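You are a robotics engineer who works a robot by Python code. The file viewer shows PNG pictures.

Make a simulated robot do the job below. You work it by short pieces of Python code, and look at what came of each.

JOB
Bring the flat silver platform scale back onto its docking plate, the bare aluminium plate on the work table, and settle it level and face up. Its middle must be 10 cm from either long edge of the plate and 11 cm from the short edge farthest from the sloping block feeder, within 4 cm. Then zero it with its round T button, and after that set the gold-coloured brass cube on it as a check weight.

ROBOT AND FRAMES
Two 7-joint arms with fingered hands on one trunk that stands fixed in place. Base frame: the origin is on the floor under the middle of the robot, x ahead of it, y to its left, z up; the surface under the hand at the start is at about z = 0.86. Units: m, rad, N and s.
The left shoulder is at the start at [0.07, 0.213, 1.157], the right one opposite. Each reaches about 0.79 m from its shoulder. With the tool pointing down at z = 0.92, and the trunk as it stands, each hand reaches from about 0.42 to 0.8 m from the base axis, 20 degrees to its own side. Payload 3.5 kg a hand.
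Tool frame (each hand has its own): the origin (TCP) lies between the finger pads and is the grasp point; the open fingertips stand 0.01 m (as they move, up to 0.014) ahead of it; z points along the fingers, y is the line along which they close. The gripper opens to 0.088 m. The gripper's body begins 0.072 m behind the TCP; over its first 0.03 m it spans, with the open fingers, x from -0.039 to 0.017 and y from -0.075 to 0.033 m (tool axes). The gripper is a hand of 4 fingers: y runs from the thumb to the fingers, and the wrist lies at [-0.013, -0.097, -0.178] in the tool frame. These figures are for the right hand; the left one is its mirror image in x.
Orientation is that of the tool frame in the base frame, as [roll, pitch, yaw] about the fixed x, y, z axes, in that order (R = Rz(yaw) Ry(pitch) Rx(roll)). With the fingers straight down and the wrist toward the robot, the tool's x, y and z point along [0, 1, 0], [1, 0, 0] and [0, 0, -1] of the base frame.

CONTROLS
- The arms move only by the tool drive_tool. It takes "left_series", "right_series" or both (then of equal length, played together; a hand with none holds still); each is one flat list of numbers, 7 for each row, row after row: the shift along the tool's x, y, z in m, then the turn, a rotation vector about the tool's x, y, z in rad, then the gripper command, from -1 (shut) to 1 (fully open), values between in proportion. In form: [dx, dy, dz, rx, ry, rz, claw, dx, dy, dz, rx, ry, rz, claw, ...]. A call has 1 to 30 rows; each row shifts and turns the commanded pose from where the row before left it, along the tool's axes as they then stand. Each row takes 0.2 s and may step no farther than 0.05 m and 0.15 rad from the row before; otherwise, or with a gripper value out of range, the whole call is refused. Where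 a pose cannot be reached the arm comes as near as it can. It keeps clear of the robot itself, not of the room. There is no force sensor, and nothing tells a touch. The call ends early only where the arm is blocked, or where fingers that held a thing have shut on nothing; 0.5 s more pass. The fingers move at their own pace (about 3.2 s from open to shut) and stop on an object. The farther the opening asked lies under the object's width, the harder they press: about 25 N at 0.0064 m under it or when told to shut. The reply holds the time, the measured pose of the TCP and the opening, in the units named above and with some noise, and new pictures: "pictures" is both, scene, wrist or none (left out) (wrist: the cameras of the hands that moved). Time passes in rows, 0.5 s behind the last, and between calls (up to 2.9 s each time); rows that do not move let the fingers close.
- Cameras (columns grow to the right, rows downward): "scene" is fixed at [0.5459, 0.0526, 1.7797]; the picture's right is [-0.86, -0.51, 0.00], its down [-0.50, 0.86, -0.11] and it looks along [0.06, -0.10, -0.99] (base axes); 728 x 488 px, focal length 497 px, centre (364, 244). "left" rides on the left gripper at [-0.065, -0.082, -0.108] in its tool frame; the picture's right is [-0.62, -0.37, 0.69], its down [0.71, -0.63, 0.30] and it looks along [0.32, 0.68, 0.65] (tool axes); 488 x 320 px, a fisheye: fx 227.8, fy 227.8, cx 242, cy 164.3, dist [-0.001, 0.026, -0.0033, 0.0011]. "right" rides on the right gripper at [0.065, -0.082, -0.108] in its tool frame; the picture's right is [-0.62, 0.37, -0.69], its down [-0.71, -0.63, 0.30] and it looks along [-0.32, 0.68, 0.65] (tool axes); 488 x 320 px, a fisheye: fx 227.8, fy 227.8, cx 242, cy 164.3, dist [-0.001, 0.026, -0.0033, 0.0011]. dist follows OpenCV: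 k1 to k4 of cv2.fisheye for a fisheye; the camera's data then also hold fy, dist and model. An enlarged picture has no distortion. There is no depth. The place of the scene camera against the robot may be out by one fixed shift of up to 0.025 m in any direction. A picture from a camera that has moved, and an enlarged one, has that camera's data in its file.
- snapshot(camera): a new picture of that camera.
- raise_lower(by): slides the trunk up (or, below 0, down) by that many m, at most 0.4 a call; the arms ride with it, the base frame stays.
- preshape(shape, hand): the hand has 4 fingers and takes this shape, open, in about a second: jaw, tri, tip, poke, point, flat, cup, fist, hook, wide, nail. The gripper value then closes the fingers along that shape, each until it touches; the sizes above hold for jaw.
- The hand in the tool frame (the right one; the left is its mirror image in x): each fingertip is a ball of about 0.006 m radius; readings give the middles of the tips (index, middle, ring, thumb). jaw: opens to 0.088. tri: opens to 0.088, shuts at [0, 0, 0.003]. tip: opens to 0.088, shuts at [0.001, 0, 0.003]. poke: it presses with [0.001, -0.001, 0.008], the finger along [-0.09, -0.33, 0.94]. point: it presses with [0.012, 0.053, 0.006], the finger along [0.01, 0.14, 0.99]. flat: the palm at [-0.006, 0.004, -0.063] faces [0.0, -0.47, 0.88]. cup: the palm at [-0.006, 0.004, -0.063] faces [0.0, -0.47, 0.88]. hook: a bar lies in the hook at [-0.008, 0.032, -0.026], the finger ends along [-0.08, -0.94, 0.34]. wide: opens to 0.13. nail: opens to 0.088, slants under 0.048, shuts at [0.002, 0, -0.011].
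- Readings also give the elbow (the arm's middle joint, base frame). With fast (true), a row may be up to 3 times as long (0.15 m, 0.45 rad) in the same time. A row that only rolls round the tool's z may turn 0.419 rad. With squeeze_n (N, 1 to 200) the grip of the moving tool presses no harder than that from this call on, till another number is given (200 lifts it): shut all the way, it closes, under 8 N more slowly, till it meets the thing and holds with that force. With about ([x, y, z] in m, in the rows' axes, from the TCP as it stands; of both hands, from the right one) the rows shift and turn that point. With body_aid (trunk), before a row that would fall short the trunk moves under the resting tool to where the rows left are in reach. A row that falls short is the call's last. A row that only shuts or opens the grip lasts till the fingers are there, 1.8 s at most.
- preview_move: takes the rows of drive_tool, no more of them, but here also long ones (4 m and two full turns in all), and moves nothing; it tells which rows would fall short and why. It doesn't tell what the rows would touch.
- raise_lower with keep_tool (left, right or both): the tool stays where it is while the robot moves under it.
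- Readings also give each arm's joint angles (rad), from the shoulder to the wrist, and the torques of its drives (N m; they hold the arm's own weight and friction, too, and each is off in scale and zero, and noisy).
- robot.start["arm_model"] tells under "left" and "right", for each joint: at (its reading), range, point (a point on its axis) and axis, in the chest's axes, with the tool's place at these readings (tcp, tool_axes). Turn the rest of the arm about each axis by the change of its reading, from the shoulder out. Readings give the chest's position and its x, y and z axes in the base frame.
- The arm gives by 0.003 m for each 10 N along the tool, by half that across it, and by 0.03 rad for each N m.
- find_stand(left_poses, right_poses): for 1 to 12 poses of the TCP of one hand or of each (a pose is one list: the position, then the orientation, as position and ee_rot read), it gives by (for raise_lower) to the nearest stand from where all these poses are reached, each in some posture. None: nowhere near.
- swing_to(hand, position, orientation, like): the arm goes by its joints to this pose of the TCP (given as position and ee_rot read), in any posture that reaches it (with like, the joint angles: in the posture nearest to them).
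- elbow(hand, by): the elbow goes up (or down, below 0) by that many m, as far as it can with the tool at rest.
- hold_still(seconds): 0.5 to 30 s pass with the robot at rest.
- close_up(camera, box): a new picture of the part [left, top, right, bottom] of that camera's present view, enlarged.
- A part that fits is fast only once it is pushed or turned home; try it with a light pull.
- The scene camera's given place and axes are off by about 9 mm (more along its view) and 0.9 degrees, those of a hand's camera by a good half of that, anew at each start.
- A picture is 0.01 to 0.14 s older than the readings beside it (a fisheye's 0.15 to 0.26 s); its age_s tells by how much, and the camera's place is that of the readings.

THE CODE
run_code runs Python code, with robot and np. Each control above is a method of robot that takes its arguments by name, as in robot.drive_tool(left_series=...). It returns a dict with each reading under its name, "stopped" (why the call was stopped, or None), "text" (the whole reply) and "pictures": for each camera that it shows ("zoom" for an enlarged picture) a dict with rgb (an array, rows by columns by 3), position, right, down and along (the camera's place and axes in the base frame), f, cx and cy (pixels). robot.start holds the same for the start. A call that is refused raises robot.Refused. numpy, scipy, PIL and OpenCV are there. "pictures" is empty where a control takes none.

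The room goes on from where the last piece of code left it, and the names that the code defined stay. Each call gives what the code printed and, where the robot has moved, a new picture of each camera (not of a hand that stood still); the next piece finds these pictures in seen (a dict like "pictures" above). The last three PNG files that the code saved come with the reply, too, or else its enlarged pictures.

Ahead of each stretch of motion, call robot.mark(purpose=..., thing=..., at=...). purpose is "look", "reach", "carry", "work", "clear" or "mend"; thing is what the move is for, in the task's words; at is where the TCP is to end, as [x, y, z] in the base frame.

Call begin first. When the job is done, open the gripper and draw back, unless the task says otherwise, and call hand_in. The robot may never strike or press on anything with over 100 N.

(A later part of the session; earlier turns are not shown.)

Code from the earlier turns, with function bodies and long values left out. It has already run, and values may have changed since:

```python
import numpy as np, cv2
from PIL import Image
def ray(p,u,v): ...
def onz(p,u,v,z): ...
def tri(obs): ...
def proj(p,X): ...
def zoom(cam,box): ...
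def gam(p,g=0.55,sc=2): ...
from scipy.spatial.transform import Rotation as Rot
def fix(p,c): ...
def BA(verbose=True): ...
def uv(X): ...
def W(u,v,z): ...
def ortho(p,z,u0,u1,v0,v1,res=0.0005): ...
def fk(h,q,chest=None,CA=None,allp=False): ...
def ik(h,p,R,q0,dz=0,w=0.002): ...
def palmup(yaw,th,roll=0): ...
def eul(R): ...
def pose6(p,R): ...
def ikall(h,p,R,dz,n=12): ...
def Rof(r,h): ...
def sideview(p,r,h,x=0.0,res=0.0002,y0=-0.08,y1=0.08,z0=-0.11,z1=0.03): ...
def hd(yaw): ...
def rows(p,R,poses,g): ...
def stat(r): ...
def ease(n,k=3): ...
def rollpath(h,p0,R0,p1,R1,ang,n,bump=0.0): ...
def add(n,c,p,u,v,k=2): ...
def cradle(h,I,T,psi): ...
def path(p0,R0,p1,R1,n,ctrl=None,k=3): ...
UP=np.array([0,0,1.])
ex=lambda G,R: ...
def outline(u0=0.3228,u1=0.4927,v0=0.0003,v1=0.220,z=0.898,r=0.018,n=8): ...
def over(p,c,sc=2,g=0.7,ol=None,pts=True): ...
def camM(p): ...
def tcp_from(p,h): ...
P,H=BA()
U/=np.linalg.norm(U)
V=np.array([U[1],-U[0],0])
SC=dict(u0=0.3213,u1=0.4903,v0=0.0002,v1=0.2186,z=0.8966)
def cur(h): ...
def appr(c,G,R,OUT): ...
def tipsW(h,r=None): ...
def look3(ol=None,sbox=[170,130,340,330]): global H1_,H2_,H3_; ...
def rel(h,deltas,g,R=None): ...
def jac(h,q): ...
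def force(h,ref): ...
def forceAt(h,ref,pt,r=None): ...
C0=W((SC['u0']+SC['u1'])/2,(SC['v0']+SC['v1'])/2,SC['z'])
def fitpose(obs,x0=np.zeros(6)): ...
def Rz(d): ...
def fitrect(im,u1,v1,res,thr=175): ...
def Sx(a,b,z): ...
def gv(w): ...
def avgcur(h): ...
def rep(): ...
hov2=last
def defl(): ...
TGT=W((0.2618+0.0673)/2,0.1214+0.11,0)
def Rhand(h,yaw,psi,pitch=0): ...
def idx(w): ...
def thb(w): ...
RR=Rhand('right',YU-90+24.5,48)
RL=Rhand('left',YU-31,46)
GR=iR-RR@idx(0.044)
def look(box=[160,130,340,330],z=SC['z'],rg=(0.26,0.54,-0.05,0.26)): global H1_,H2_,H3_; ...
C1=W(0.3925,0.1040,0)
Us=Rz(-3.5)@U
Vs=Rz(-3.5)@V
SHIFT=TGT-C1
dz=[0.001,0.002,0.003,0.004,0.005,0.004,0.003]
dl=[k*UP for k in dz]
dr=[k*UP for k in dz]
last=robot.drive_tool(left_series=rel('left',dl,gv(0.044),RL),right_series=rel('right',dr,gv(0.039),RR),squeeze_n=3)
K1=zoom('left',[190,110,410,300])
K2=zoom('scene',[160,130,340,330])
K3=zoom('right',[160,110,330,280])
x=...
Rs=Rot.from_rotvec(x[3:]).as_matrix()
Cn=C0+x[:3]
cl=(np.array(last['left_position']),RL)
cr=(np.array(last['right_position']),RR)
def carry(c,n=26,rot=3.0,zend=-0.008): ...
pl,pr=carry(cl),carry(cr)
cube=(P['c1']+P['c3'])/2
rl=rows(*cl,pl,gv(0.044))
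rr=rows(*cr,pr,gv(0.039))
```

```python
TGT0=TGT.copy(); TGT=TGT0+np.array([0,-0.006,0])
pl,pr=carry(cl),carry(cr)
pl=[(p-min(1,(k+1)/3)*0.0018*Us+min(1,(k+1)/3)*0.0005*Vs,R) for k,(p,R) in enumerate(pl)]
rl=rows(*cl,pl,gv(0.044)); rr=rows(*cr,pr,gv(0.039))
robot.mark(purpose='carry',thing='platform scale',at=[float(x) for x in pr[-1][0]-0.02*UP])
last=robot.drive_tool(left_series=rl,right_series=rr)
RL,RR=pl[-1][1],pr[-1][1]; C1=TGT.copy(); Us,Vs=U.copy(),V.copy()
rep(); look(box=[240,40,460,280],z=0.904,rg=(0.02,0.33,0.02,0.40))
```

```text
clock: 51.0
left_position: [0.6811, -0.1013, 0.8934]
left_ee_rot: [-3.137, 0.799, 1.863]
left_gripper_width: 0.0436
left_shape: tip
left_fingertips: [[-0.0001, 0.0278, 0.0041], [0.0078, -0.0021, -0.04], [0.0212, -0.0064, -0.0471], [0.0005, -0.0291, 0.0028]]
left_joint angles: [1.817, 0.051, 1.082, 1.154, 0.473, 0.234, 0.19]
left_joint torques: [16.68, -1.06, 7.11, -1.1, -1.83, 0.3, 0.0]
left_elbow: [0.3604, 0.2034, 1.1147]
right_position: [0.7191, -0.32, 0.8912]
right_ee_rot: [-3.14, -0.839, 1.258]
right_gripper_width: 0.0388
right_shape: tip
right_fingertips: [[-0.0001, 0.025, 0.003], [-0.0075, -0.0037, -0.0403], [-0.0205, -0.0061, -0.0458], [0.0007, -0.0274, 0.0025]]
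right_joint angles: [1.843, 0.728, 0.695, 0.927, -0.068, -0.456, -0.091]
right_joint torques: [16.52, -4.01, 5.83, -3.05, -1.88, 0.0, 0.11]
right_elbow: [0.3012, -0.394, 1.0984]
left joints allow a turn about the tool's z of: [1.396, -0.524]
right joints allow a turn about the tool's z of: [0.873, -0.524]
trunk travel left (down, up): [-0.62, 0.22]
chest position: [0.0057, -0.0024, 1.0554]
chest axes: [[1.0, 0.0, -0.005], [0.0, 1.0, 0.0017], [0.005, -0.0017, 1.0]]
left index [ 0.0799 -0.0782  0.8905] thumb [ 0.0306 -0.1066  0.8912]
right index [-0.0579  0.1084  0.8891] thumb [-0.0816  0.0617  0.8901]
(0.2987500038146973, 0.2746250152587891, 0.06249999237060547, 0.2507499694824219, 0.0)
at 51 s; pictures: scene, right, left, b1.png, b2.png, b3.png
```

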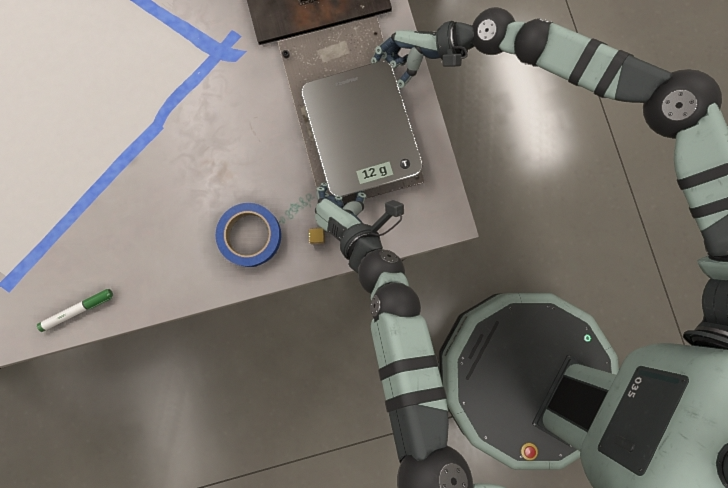

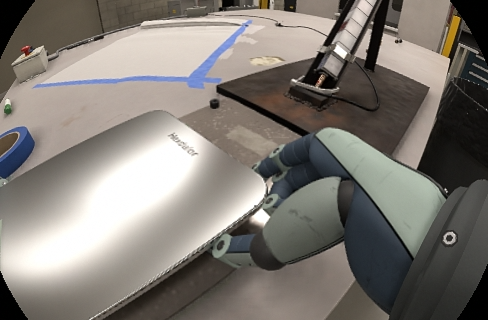

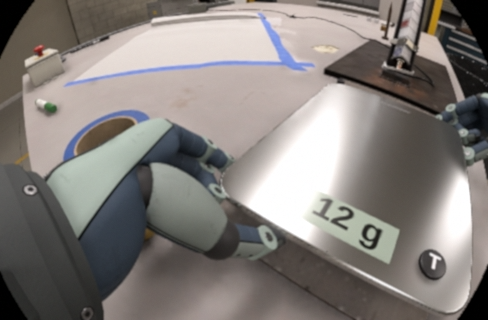

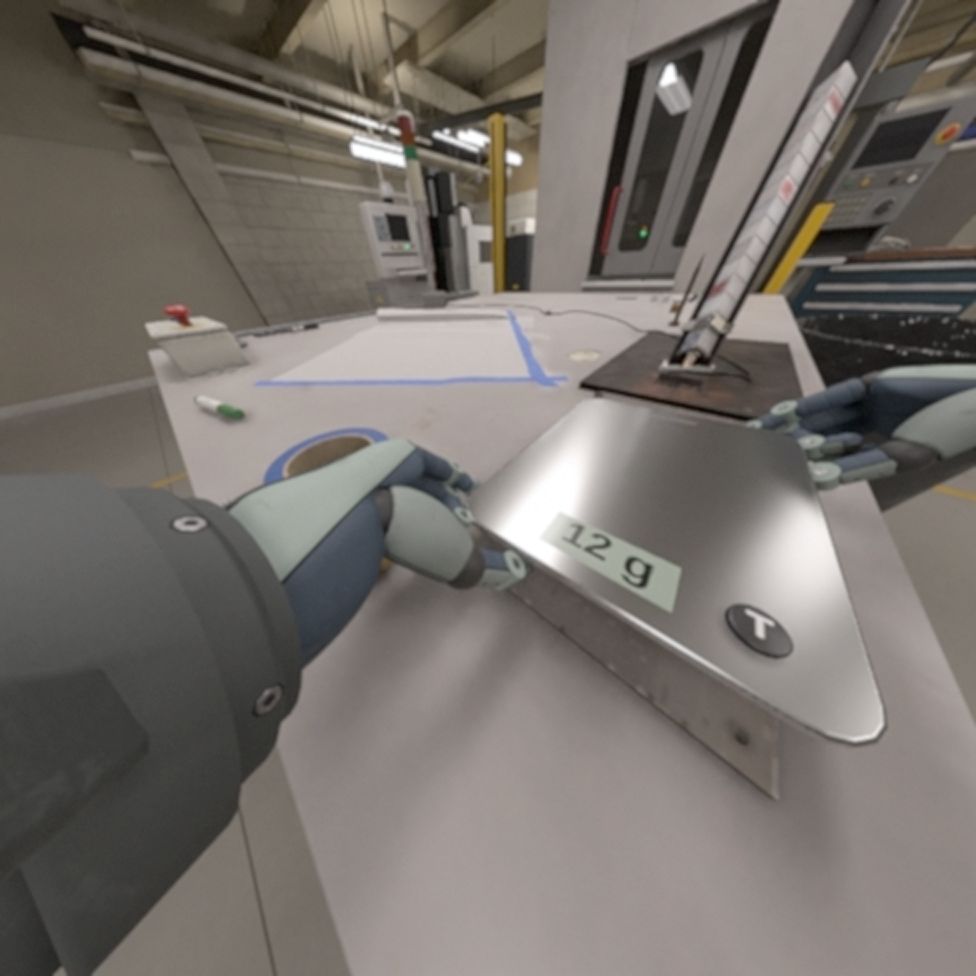

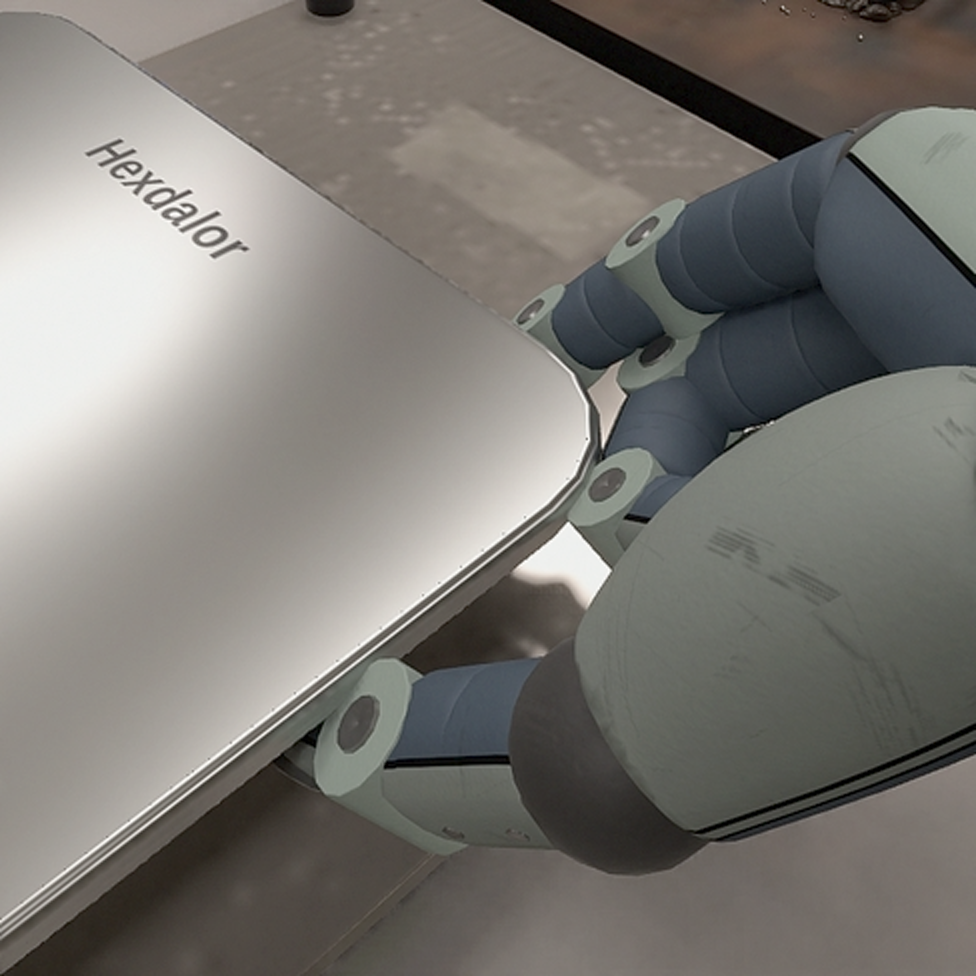

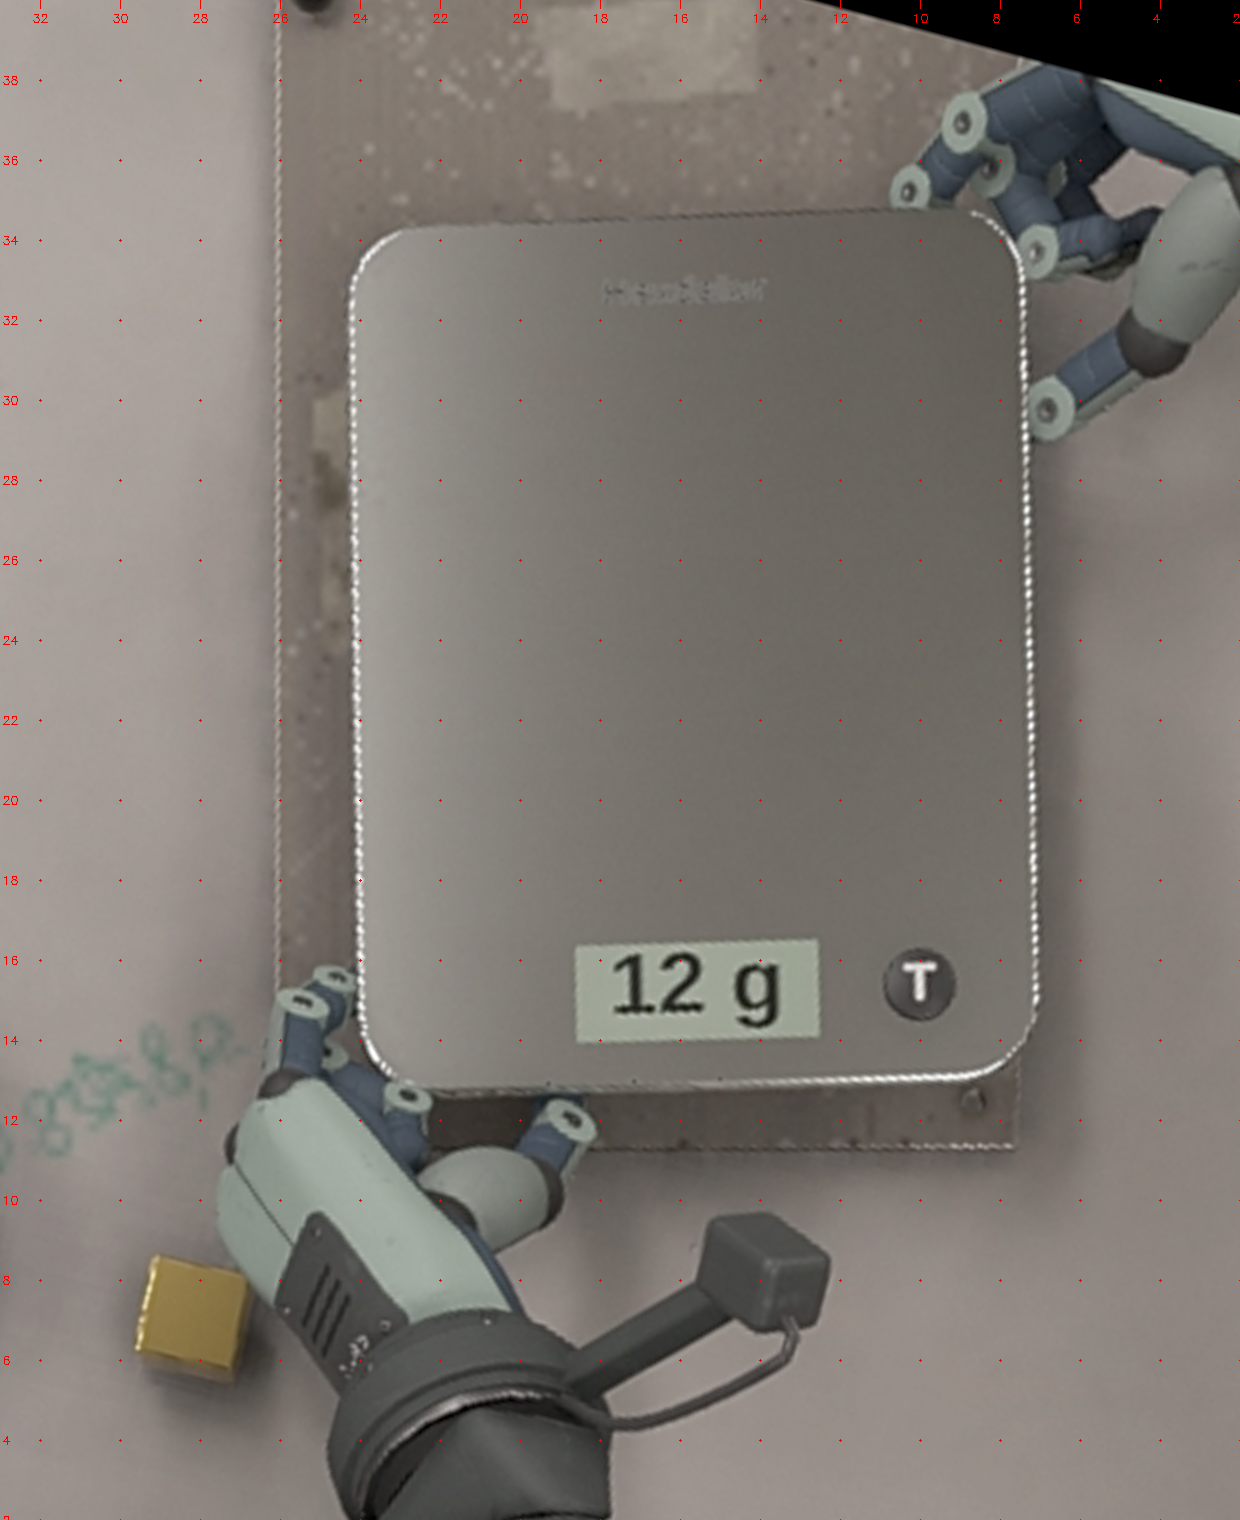

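```python
e=np.diff(np.concatenate([[0],ease(7,3)]))
dl=[(0.005*U-0.003*V-0.0215*UP)*k for k in e]; dr=[(0.005*U-0.003*V-0.0205*UP)*k for k in e]
robot.mark(purpose='carry',thing='platform scale',at=[float(x) for x in np.array(last['right_position'])+sum(dr)])
last=robot.drive_tool(left_series=rel('left',dl,gv(0.044),RL),right_series=rel('right',dr,gv(0.039),RR))
rep(); look(box=[240,40,460,280],z=0.884,rg=(0.02,0.33,0.02,0.40))
```

```text
clock: 52.9
left_position: [0.681, -0.0956, 0.8738]
left_ee_rot: [-3.137, 0.803, 1.863]
left_gripper_width: 0.0448
left_shape: tip
left_fingertips: [[-0.0001, 0.0278, 0.0041], [0.0078, -0.0021, -0.04], [0.0212, -0.0064, -0.0471], [-0.0011, -0.029, 0.0033]]
left_joint angles: [1.782, 0.056, 1.058, 1.145, 0.429, 0.248, 0.175]
left_joint torques: [14.76, -1.48, 5.69, -0.35, -1.2, -0.03, -0.14]
left_elbow: [0.3632, 0.2046, 1.1029]
right_position: [0.7202, -0.3132, 0.8739]
right_ee_rot: [-3.141, -0.84, 1.266]
right_gripper_width: 0.0385
right_shape: tip
right_fingertips: [[-0.0001, 0.025, 0.003], [-0.0074, -0.0039, -0.0404], [-0.0205, -0.0061, -0.0458], [0.0011, -0.0258, 0.0029]]
right_joint angles: [1.784, 0.709, 0.71, 0.89, -0.101, -0.452, -0.089]
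right_joint torques: [14.28, -4.44, 5.05, -2.02, -1.46, -0.15, 0.06]
right_elbow: [0.3054, -0.3928, 1.0853]
left joints allow a turn about the tool's z of: [1.222, -0.698]
right joints allow a turn about the tool's z of: [0.873, -0.524]
trunk travel left (down, up): [-0.62, 0.22]
chest position: [0.0036, -0.0023, 1.0562]
chest axes: [[1.0, -0.0002, -0.0037], [0.0002, 1.0, 0.0016], [0.0037, -0.0016, 1.0]]
left index [ 0.0839 -0.0822  0.8709] thumb [ 0.0339 -0.1093  0.8724]
right index [-0.0522  0.1043  0.8718] thumb [-0.075   0.0589  0.8728]
(0.29912500381469725, 0.27575001525878906, 0.06174999237060547, 0.24849996948242187, 0.0)
at 53 s; pictures: scene, right, left, b1.png, b2.png, b3.png
```

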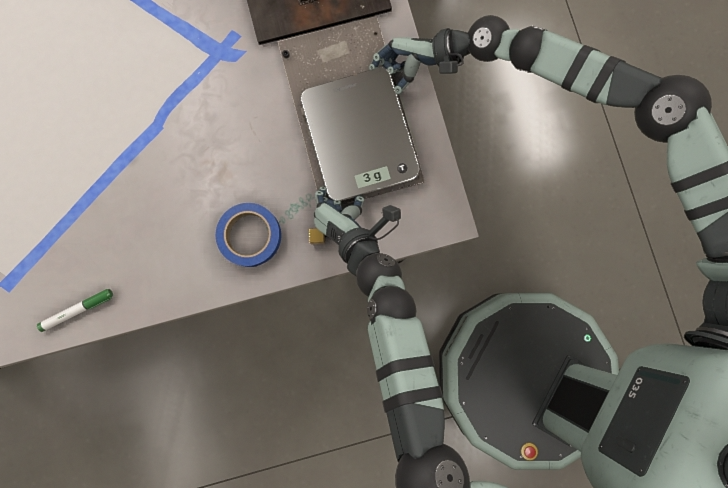

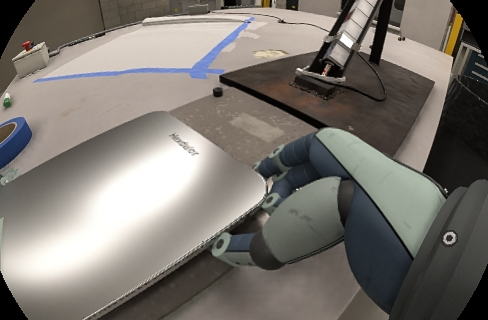

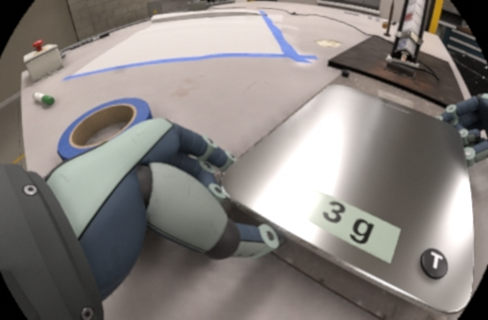

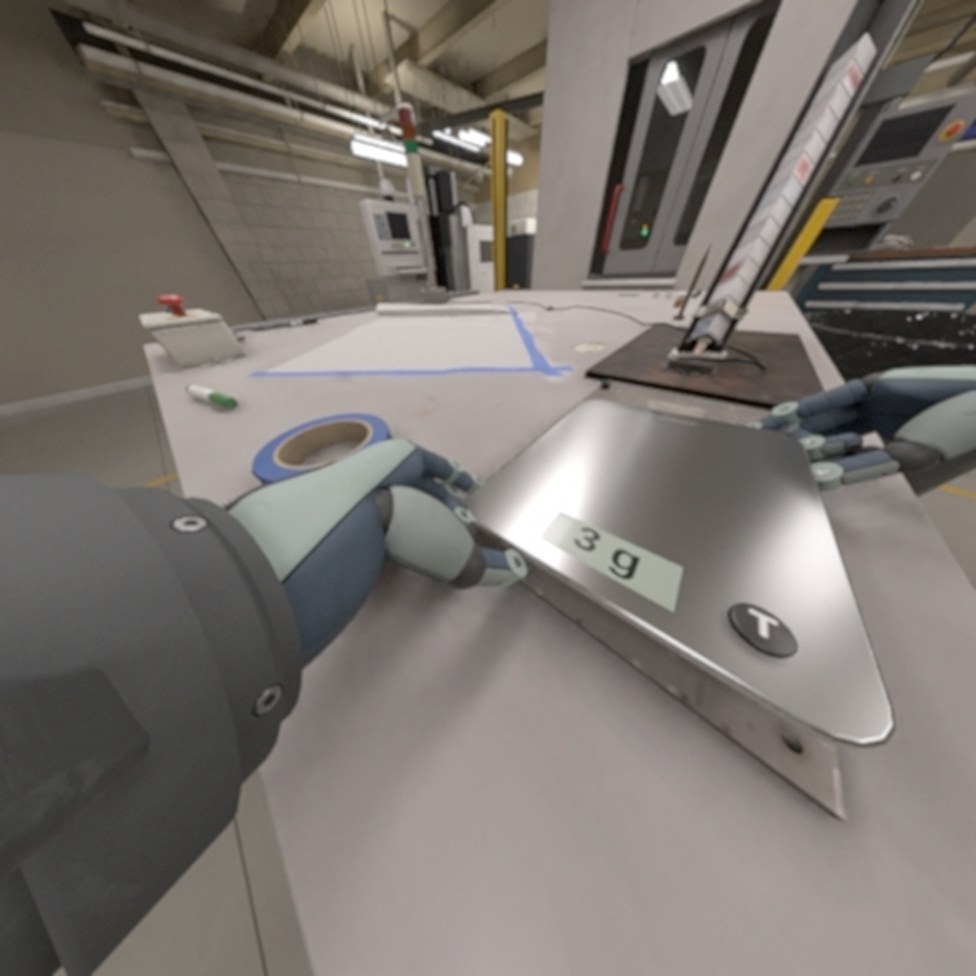

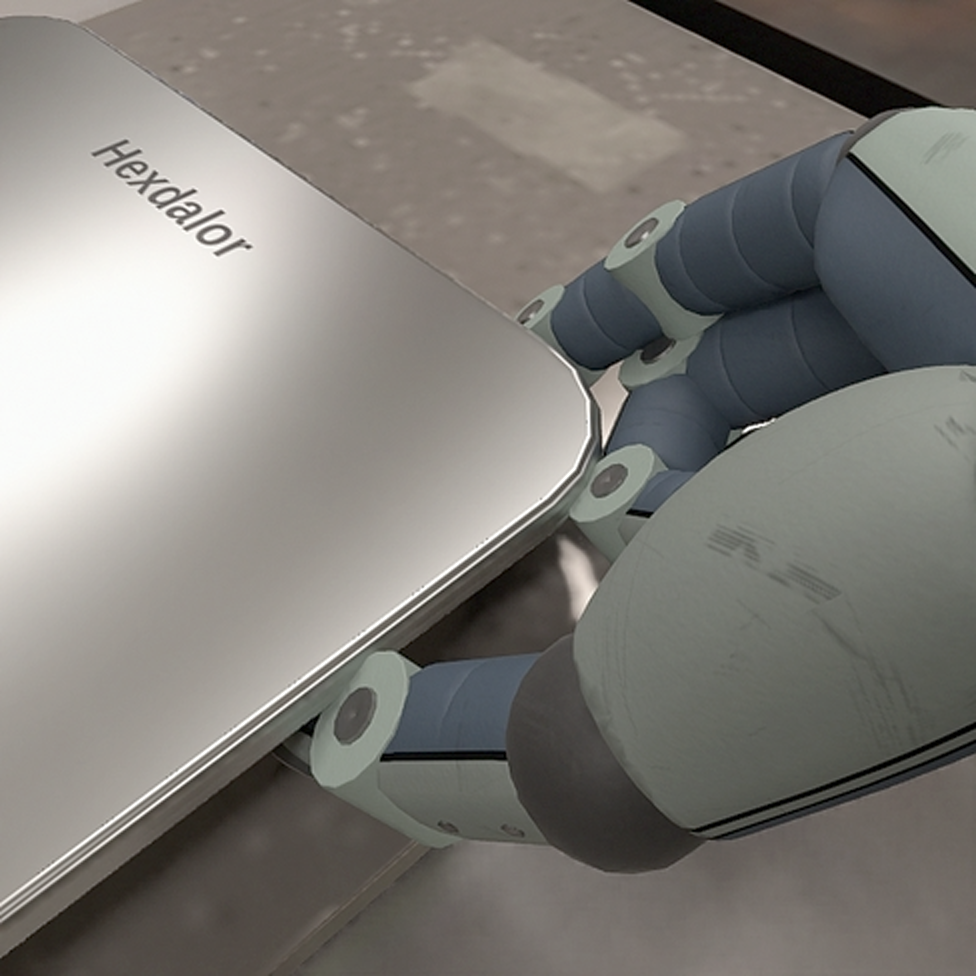

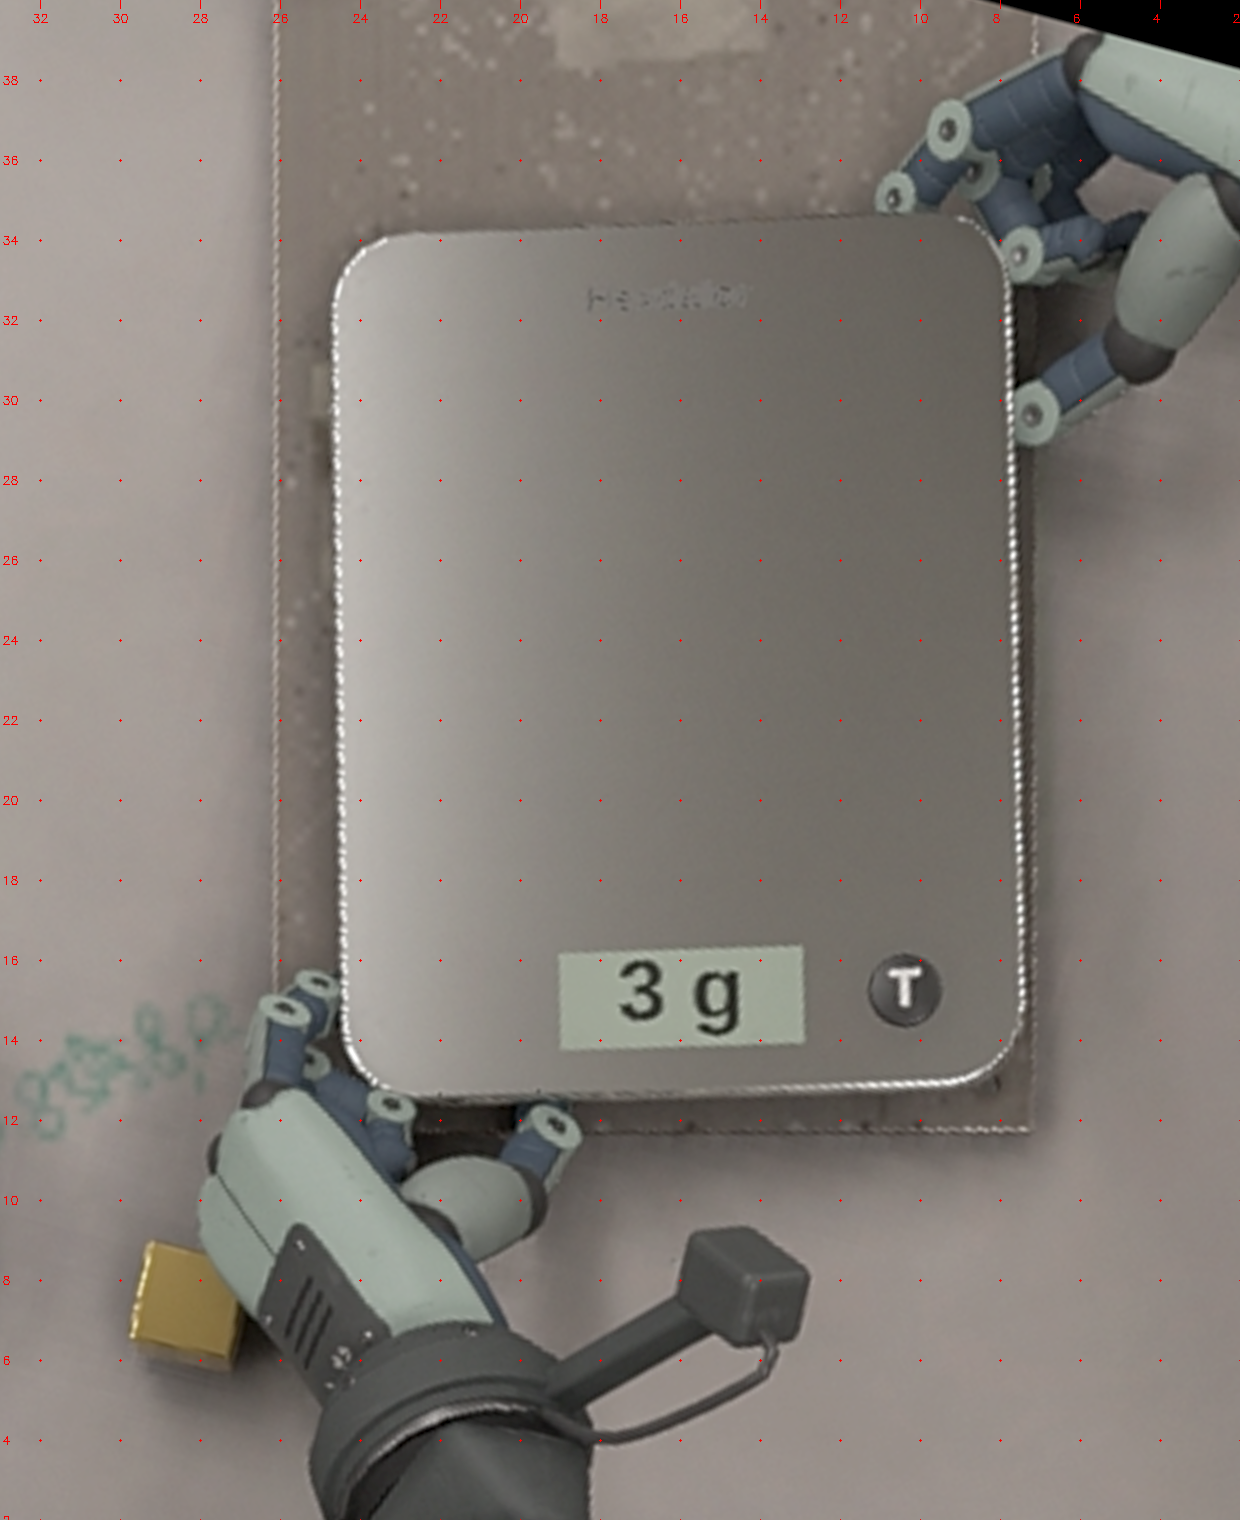

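```python
cl=(np.array(last['left_position']),RL); cr=(np.array(last['right_position']),RR)
dw=np.array([0,0.003,0.006,0.009,0.012,0.015,0.019,0.023,0.028,0.033,0.036]); pl=[];pr=[]
for k,d in enumerate(dw):
    t=d/dw[-1]; z=-0.003*min(1,(k+1)/2)
    pl.append((cl[0]+(z+0.001*t)*UP+np.array([0,0.004,0])*t,RL@Rot.from_rotvec([0,np.radians(8)*t,0]).as_matrix()))
    pr.append((cr[0]+(z+0.001*t)*UP+np.array([-0.001,-0.009,0])*t,RR@Rot.from_rotvec([0,-np.radians(8)*t,0]).as_matrix()))
robot.mark(purpose='clear',thing='platform scale',at=[float(x) for x in pr[-1][0]])
last=robot.drive_tool(left_series=rows(*cl,pl,[gv(0.044+d) for d in dw]),right_series=rows(*cr,pr,[gv(0.039+d) for d in dw]))
RL,RR=pl[-1][1],pr[-1][1]
rep(); look(box=[240,40,460,280],z=0.877,rg=(0.02,0.33,0.02,0.40))
```

```text
clock: 55.8
left_position: [0.6828, -0.0899, 0.8708]
left_ee_rot: [-3.138, 0.663, 1.866]
left_gripper_width: 0.0806
left_shape: tip
left_fingertips: [[0.0005, 0.047, 0.0032], [0.0078, -0.0021, -0.04], [0.0212, -0.0064, -0.0471], [0.001, -0.0452, 0.0018]]
left_joint angles: [1.817, -0.024, 1.037, 1.052, 0.565, 0.159, 0.161]
left_joint torques: [14.6, -0.24, 4.91, -0.69, -0.89, 0.06, -0.06]
left_elbow: [0.3601, 0.1814, 1.114]
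right_position: [0.7194, -0.3211, 0.8722]
right_ee_rot: [3.14, -0.7, 1.261]
right_gripper_width: 0.0771
right_shape: tip
right_fingertips: [[0.0011, 0.0426, 0.0047], [-0.007, -0.0029, -0.0419], [-0.0211, -0.0055, -0.0488], [-0.0006, -0.0455, 0.0031]]
right_joint angles: [1.859, 0.66, 0.616, 0.904, -0.007, -0.431, -0.129]
right_joint torques: [13.42, -2.86, 3.03, -2.58, -0.42, 0.14, 0.01]
right_elbow: [0.3095, -0.3789, 1.1026]
left joints allow a turn about the tool's z of: [1.396, -0.524]
right joints allow a turn about the tool's z of: [0.873, -0.524]
trunk travel left (down, up): [-0.62, 0.22]
chest position: [0.0034, -0.0019, 1.0562]
chest axes: [[1.0, 0.0, -0.0035], [0.0, 1.0, 0.0012], [0.0035, -0.0012, 1.0]]
left index [ 0.1068 -0.0772  0.8678] thumb [ 0.0263 -0.1221  0.8689]
right index [-0.049   0.1243  0.8694] thumb [-0.0911  0.0469  0.8694]
(0.29924999618530274, 0.27675001525878906, 0.2464999694824219, 0.06149999237060547, 90.0)
at 56 s; pictures: scene, right, left, b1.png, b2.png, b3.png
```

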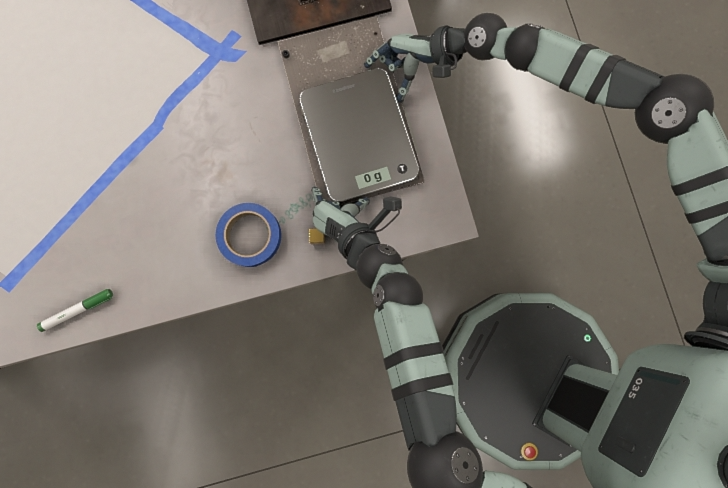

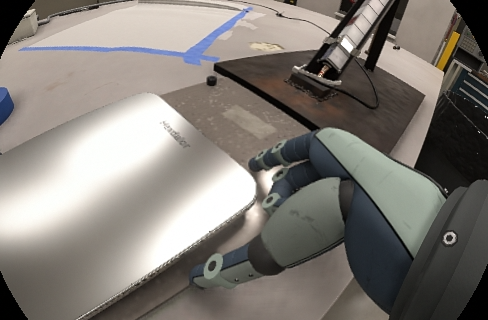

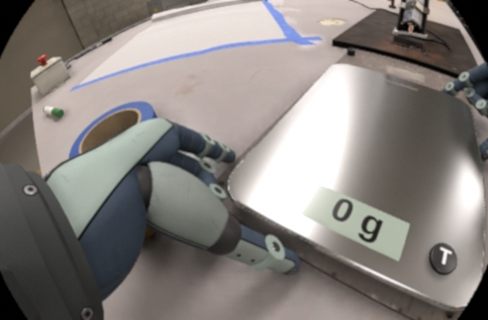

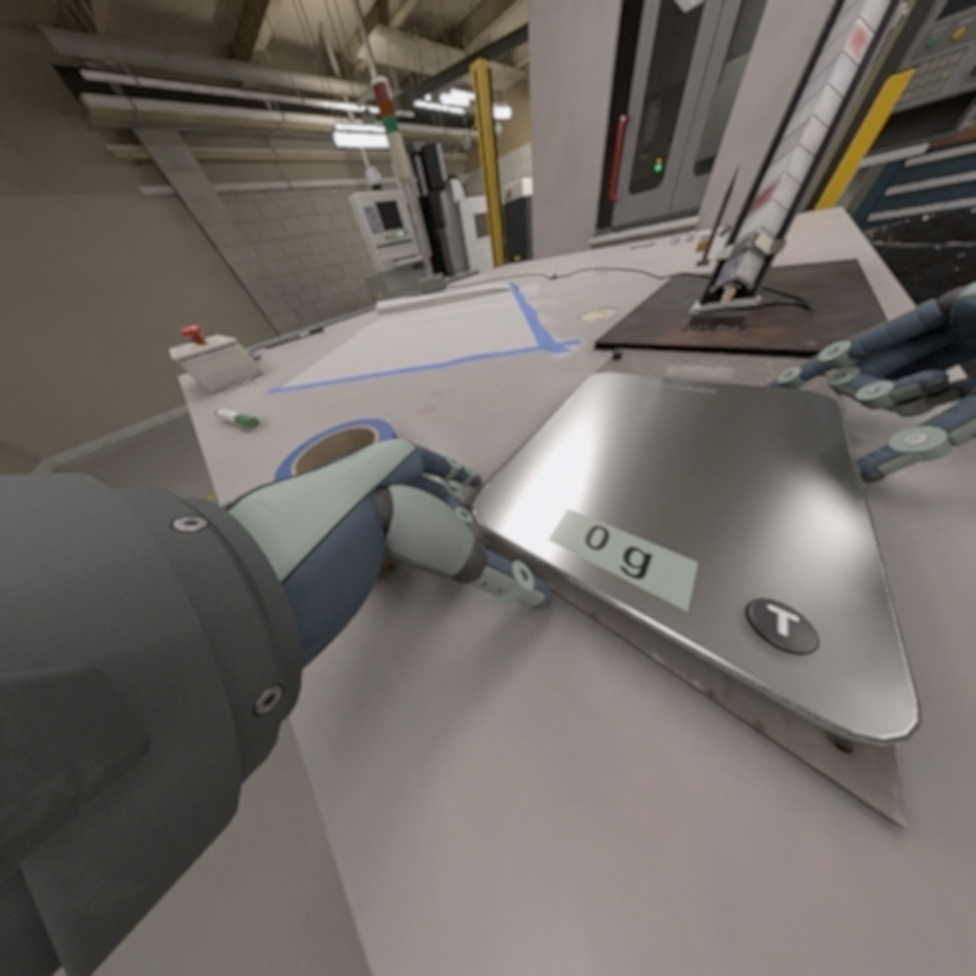

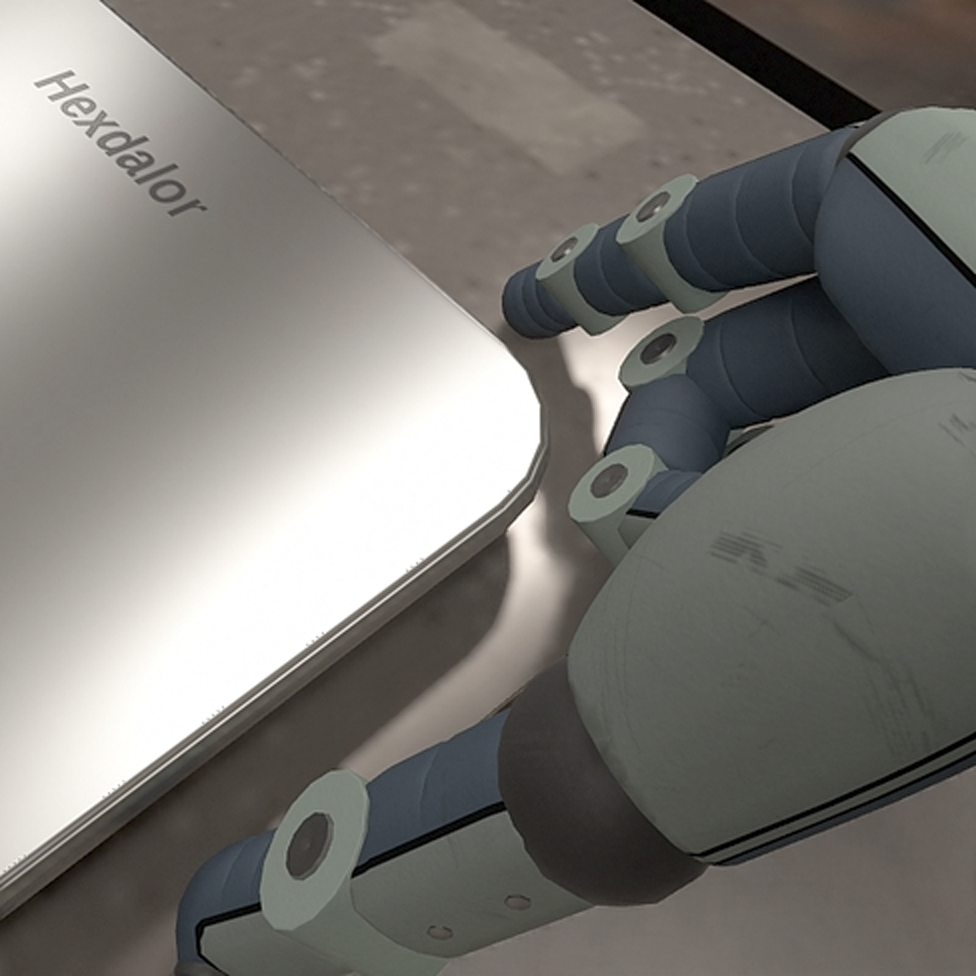

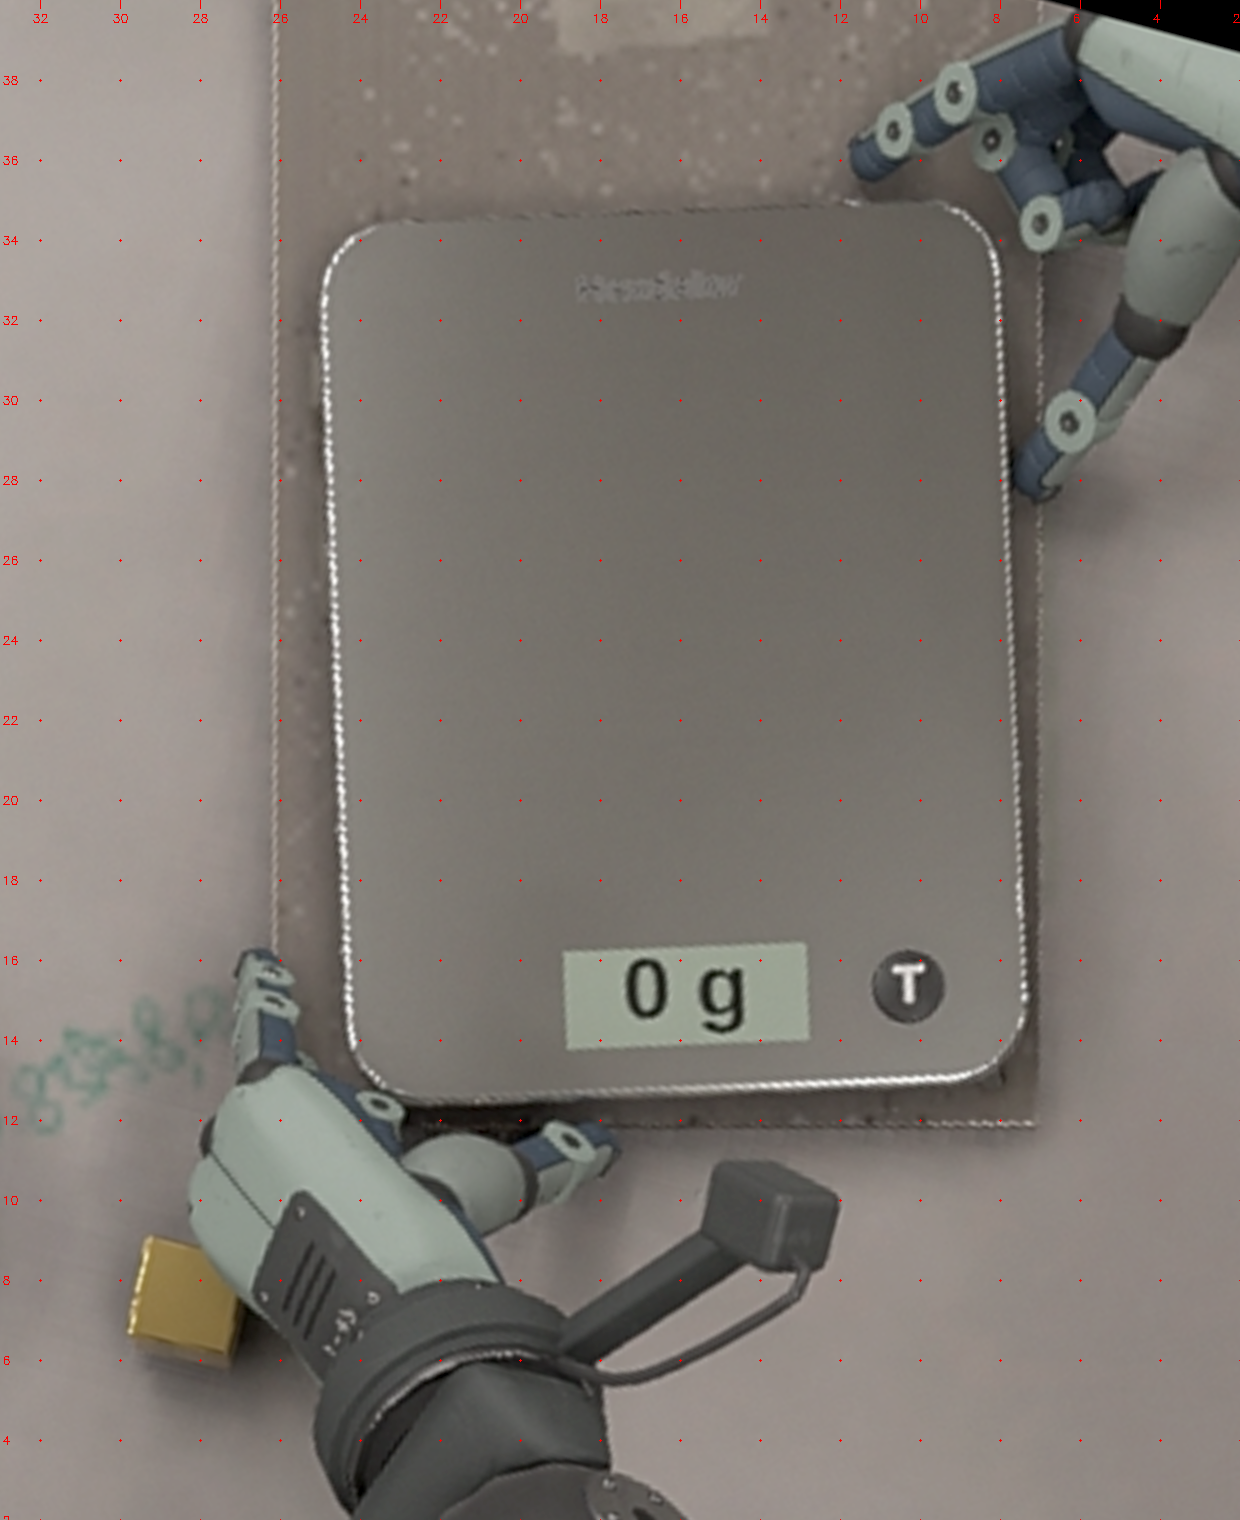

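```python
K1=zoom('left',[295,160,465,295]); K2=zoom('scene',[280,50,440,215]);K3=zoom('right',[140,100,240,180])
Image.fromarray(gam(K1,0.9,2)).save('b1.png');Image.fromarray(gam(K2,0.9,2)).save('b2.png');Image.fromarray(gam(K3,0.9,2)).save('b3.png')
```

```text
at 56 s; pictures: b1.png, b2.png, b3.png
```

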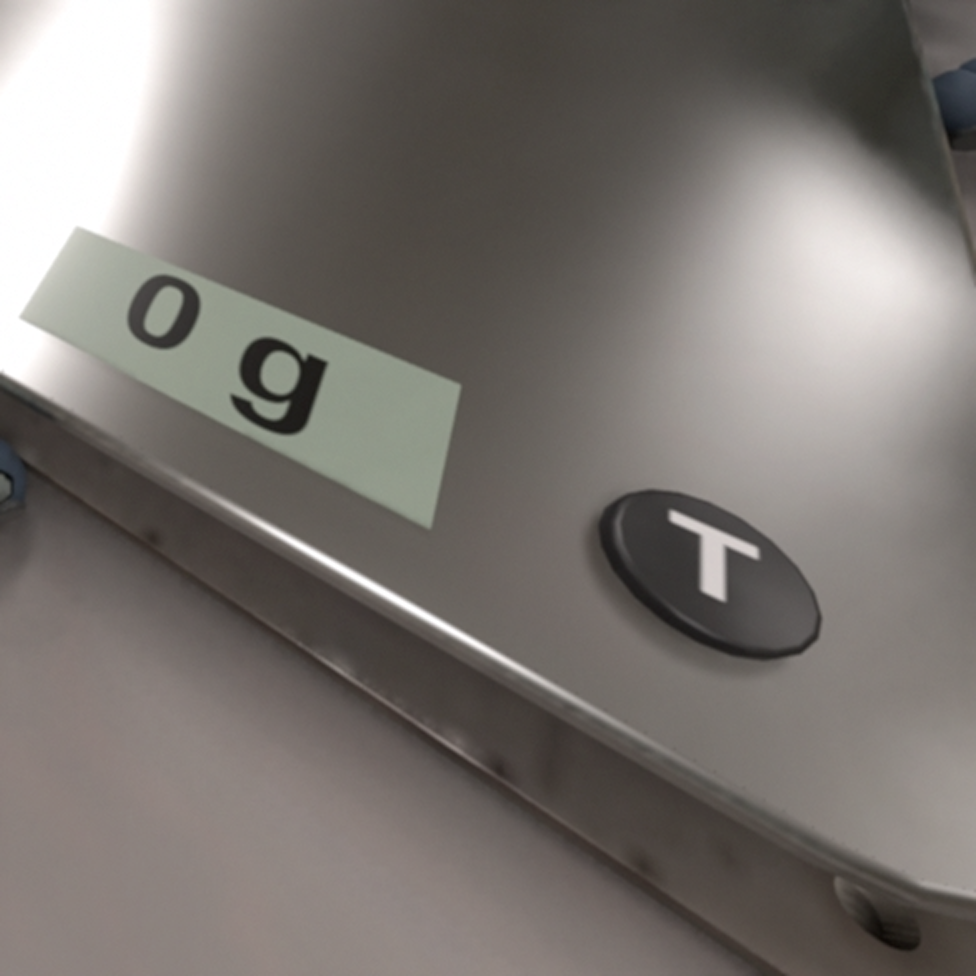

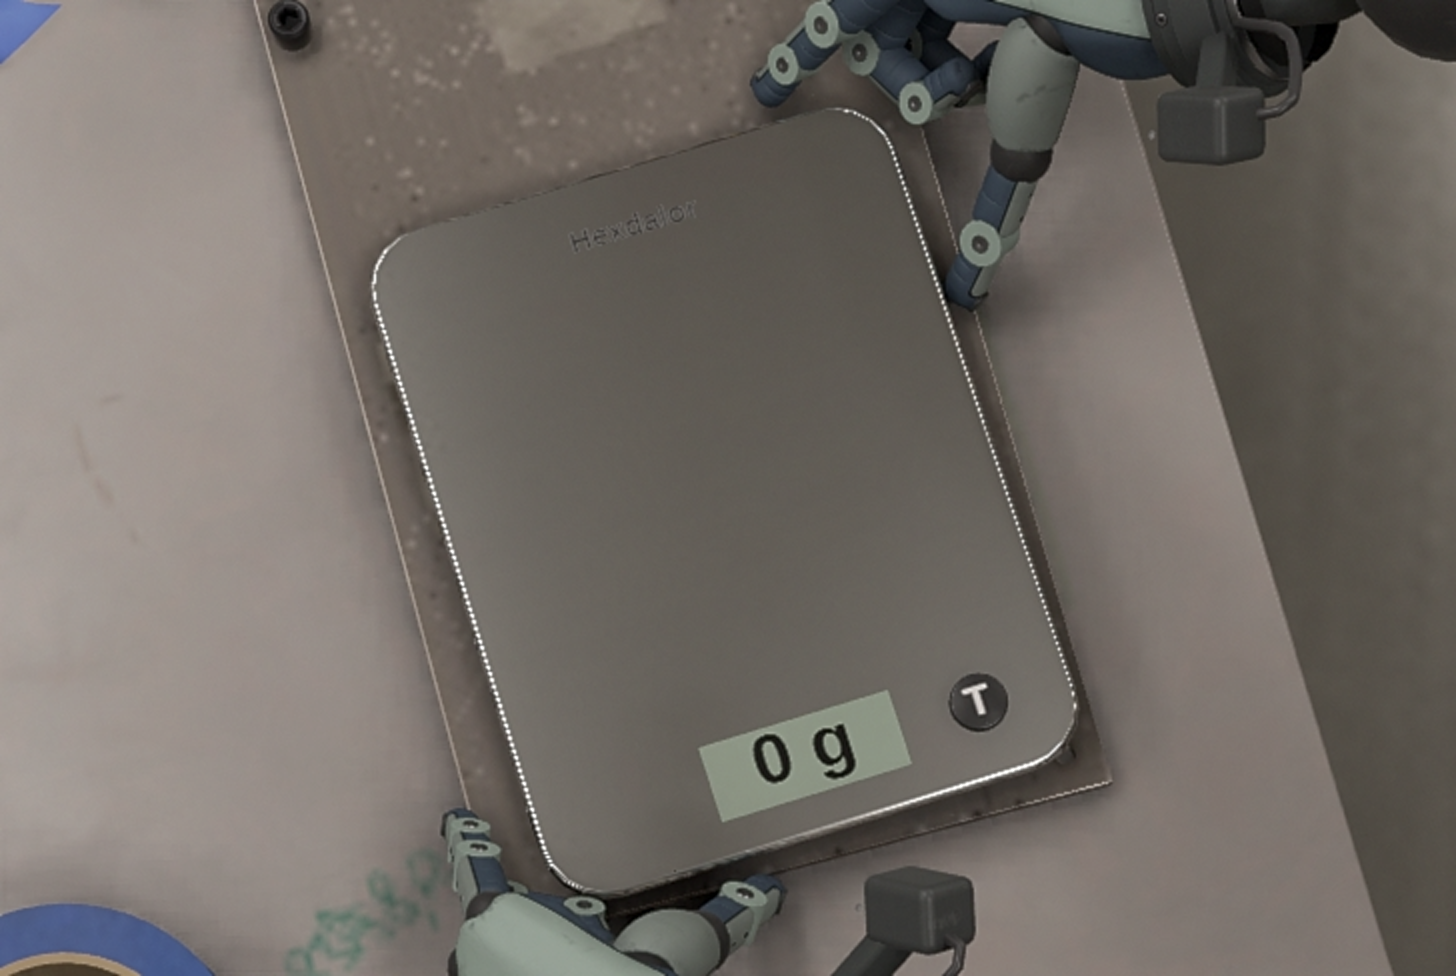

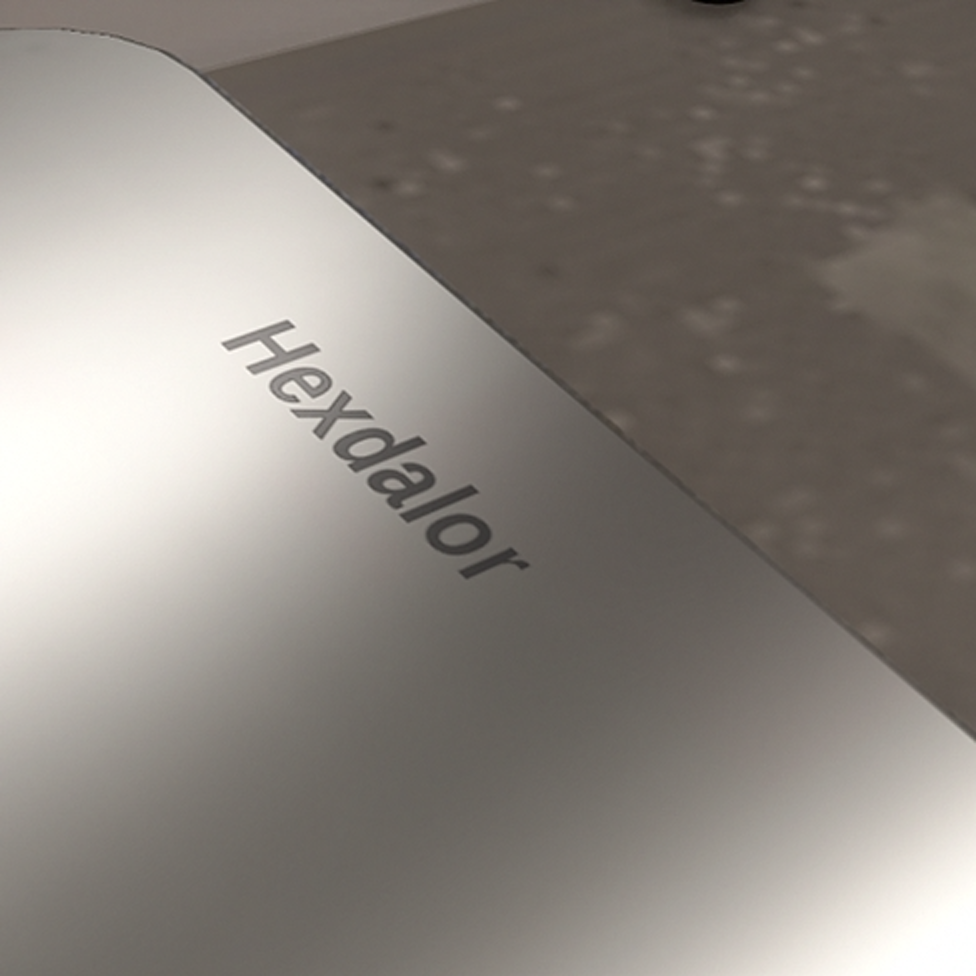

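```python
x=fitpose([('d1','l',K1,78,226),('d2','l',K1,461,384),('d3','l',K1,431,529),('d4','l',K1,18,317),('T','l',K1,714,562),('T','s',K2,977,699),('d1','s',K2,698,748),('d2','s',K2,888,690),('d3','s',K2,911,765),('d4','s',K2,722,822),('H','s',K2,575,252),('r','s',K2,698,201),('H','r',K3,221,345),('r','r',K3,529,563)],x0=np.array([-.08,-.26,-.02,0,0,0]))
TB,e=tri([(fix(K1,'l'),716/2,569/2),(fix(K2,'s'),978/2,701/2)]); print('T',TB,e,uv(TB))
cube=(P['c1']+P['c2']+P['c3']+P['c4'])/4; d=(P['c1']-P['c2'])+(P['c4']-P['c3']); print('cube',cube,np.degrees(np.arctan2(d[1],d[0])))
CS=C0+x[:3]; print(CS)
```

```text
centre [0.1625 0.2363 0.8815] rot about U,V,Z deg [-0.8857 -1.4334  1.8472] rms 1.3362202127164375
T [ 0.6089 -0.1897  0.881 ] [0.00048513234536233865, 0.0004851323453620696] [0.1036 0.1528 0.881 ]
cube [ 0.6802 -0.008   0.8825] 33.80978559614844
[ 0.7097 -0.207   0.8815]
at 56 s; pictures: none, as the robot has not moved
```

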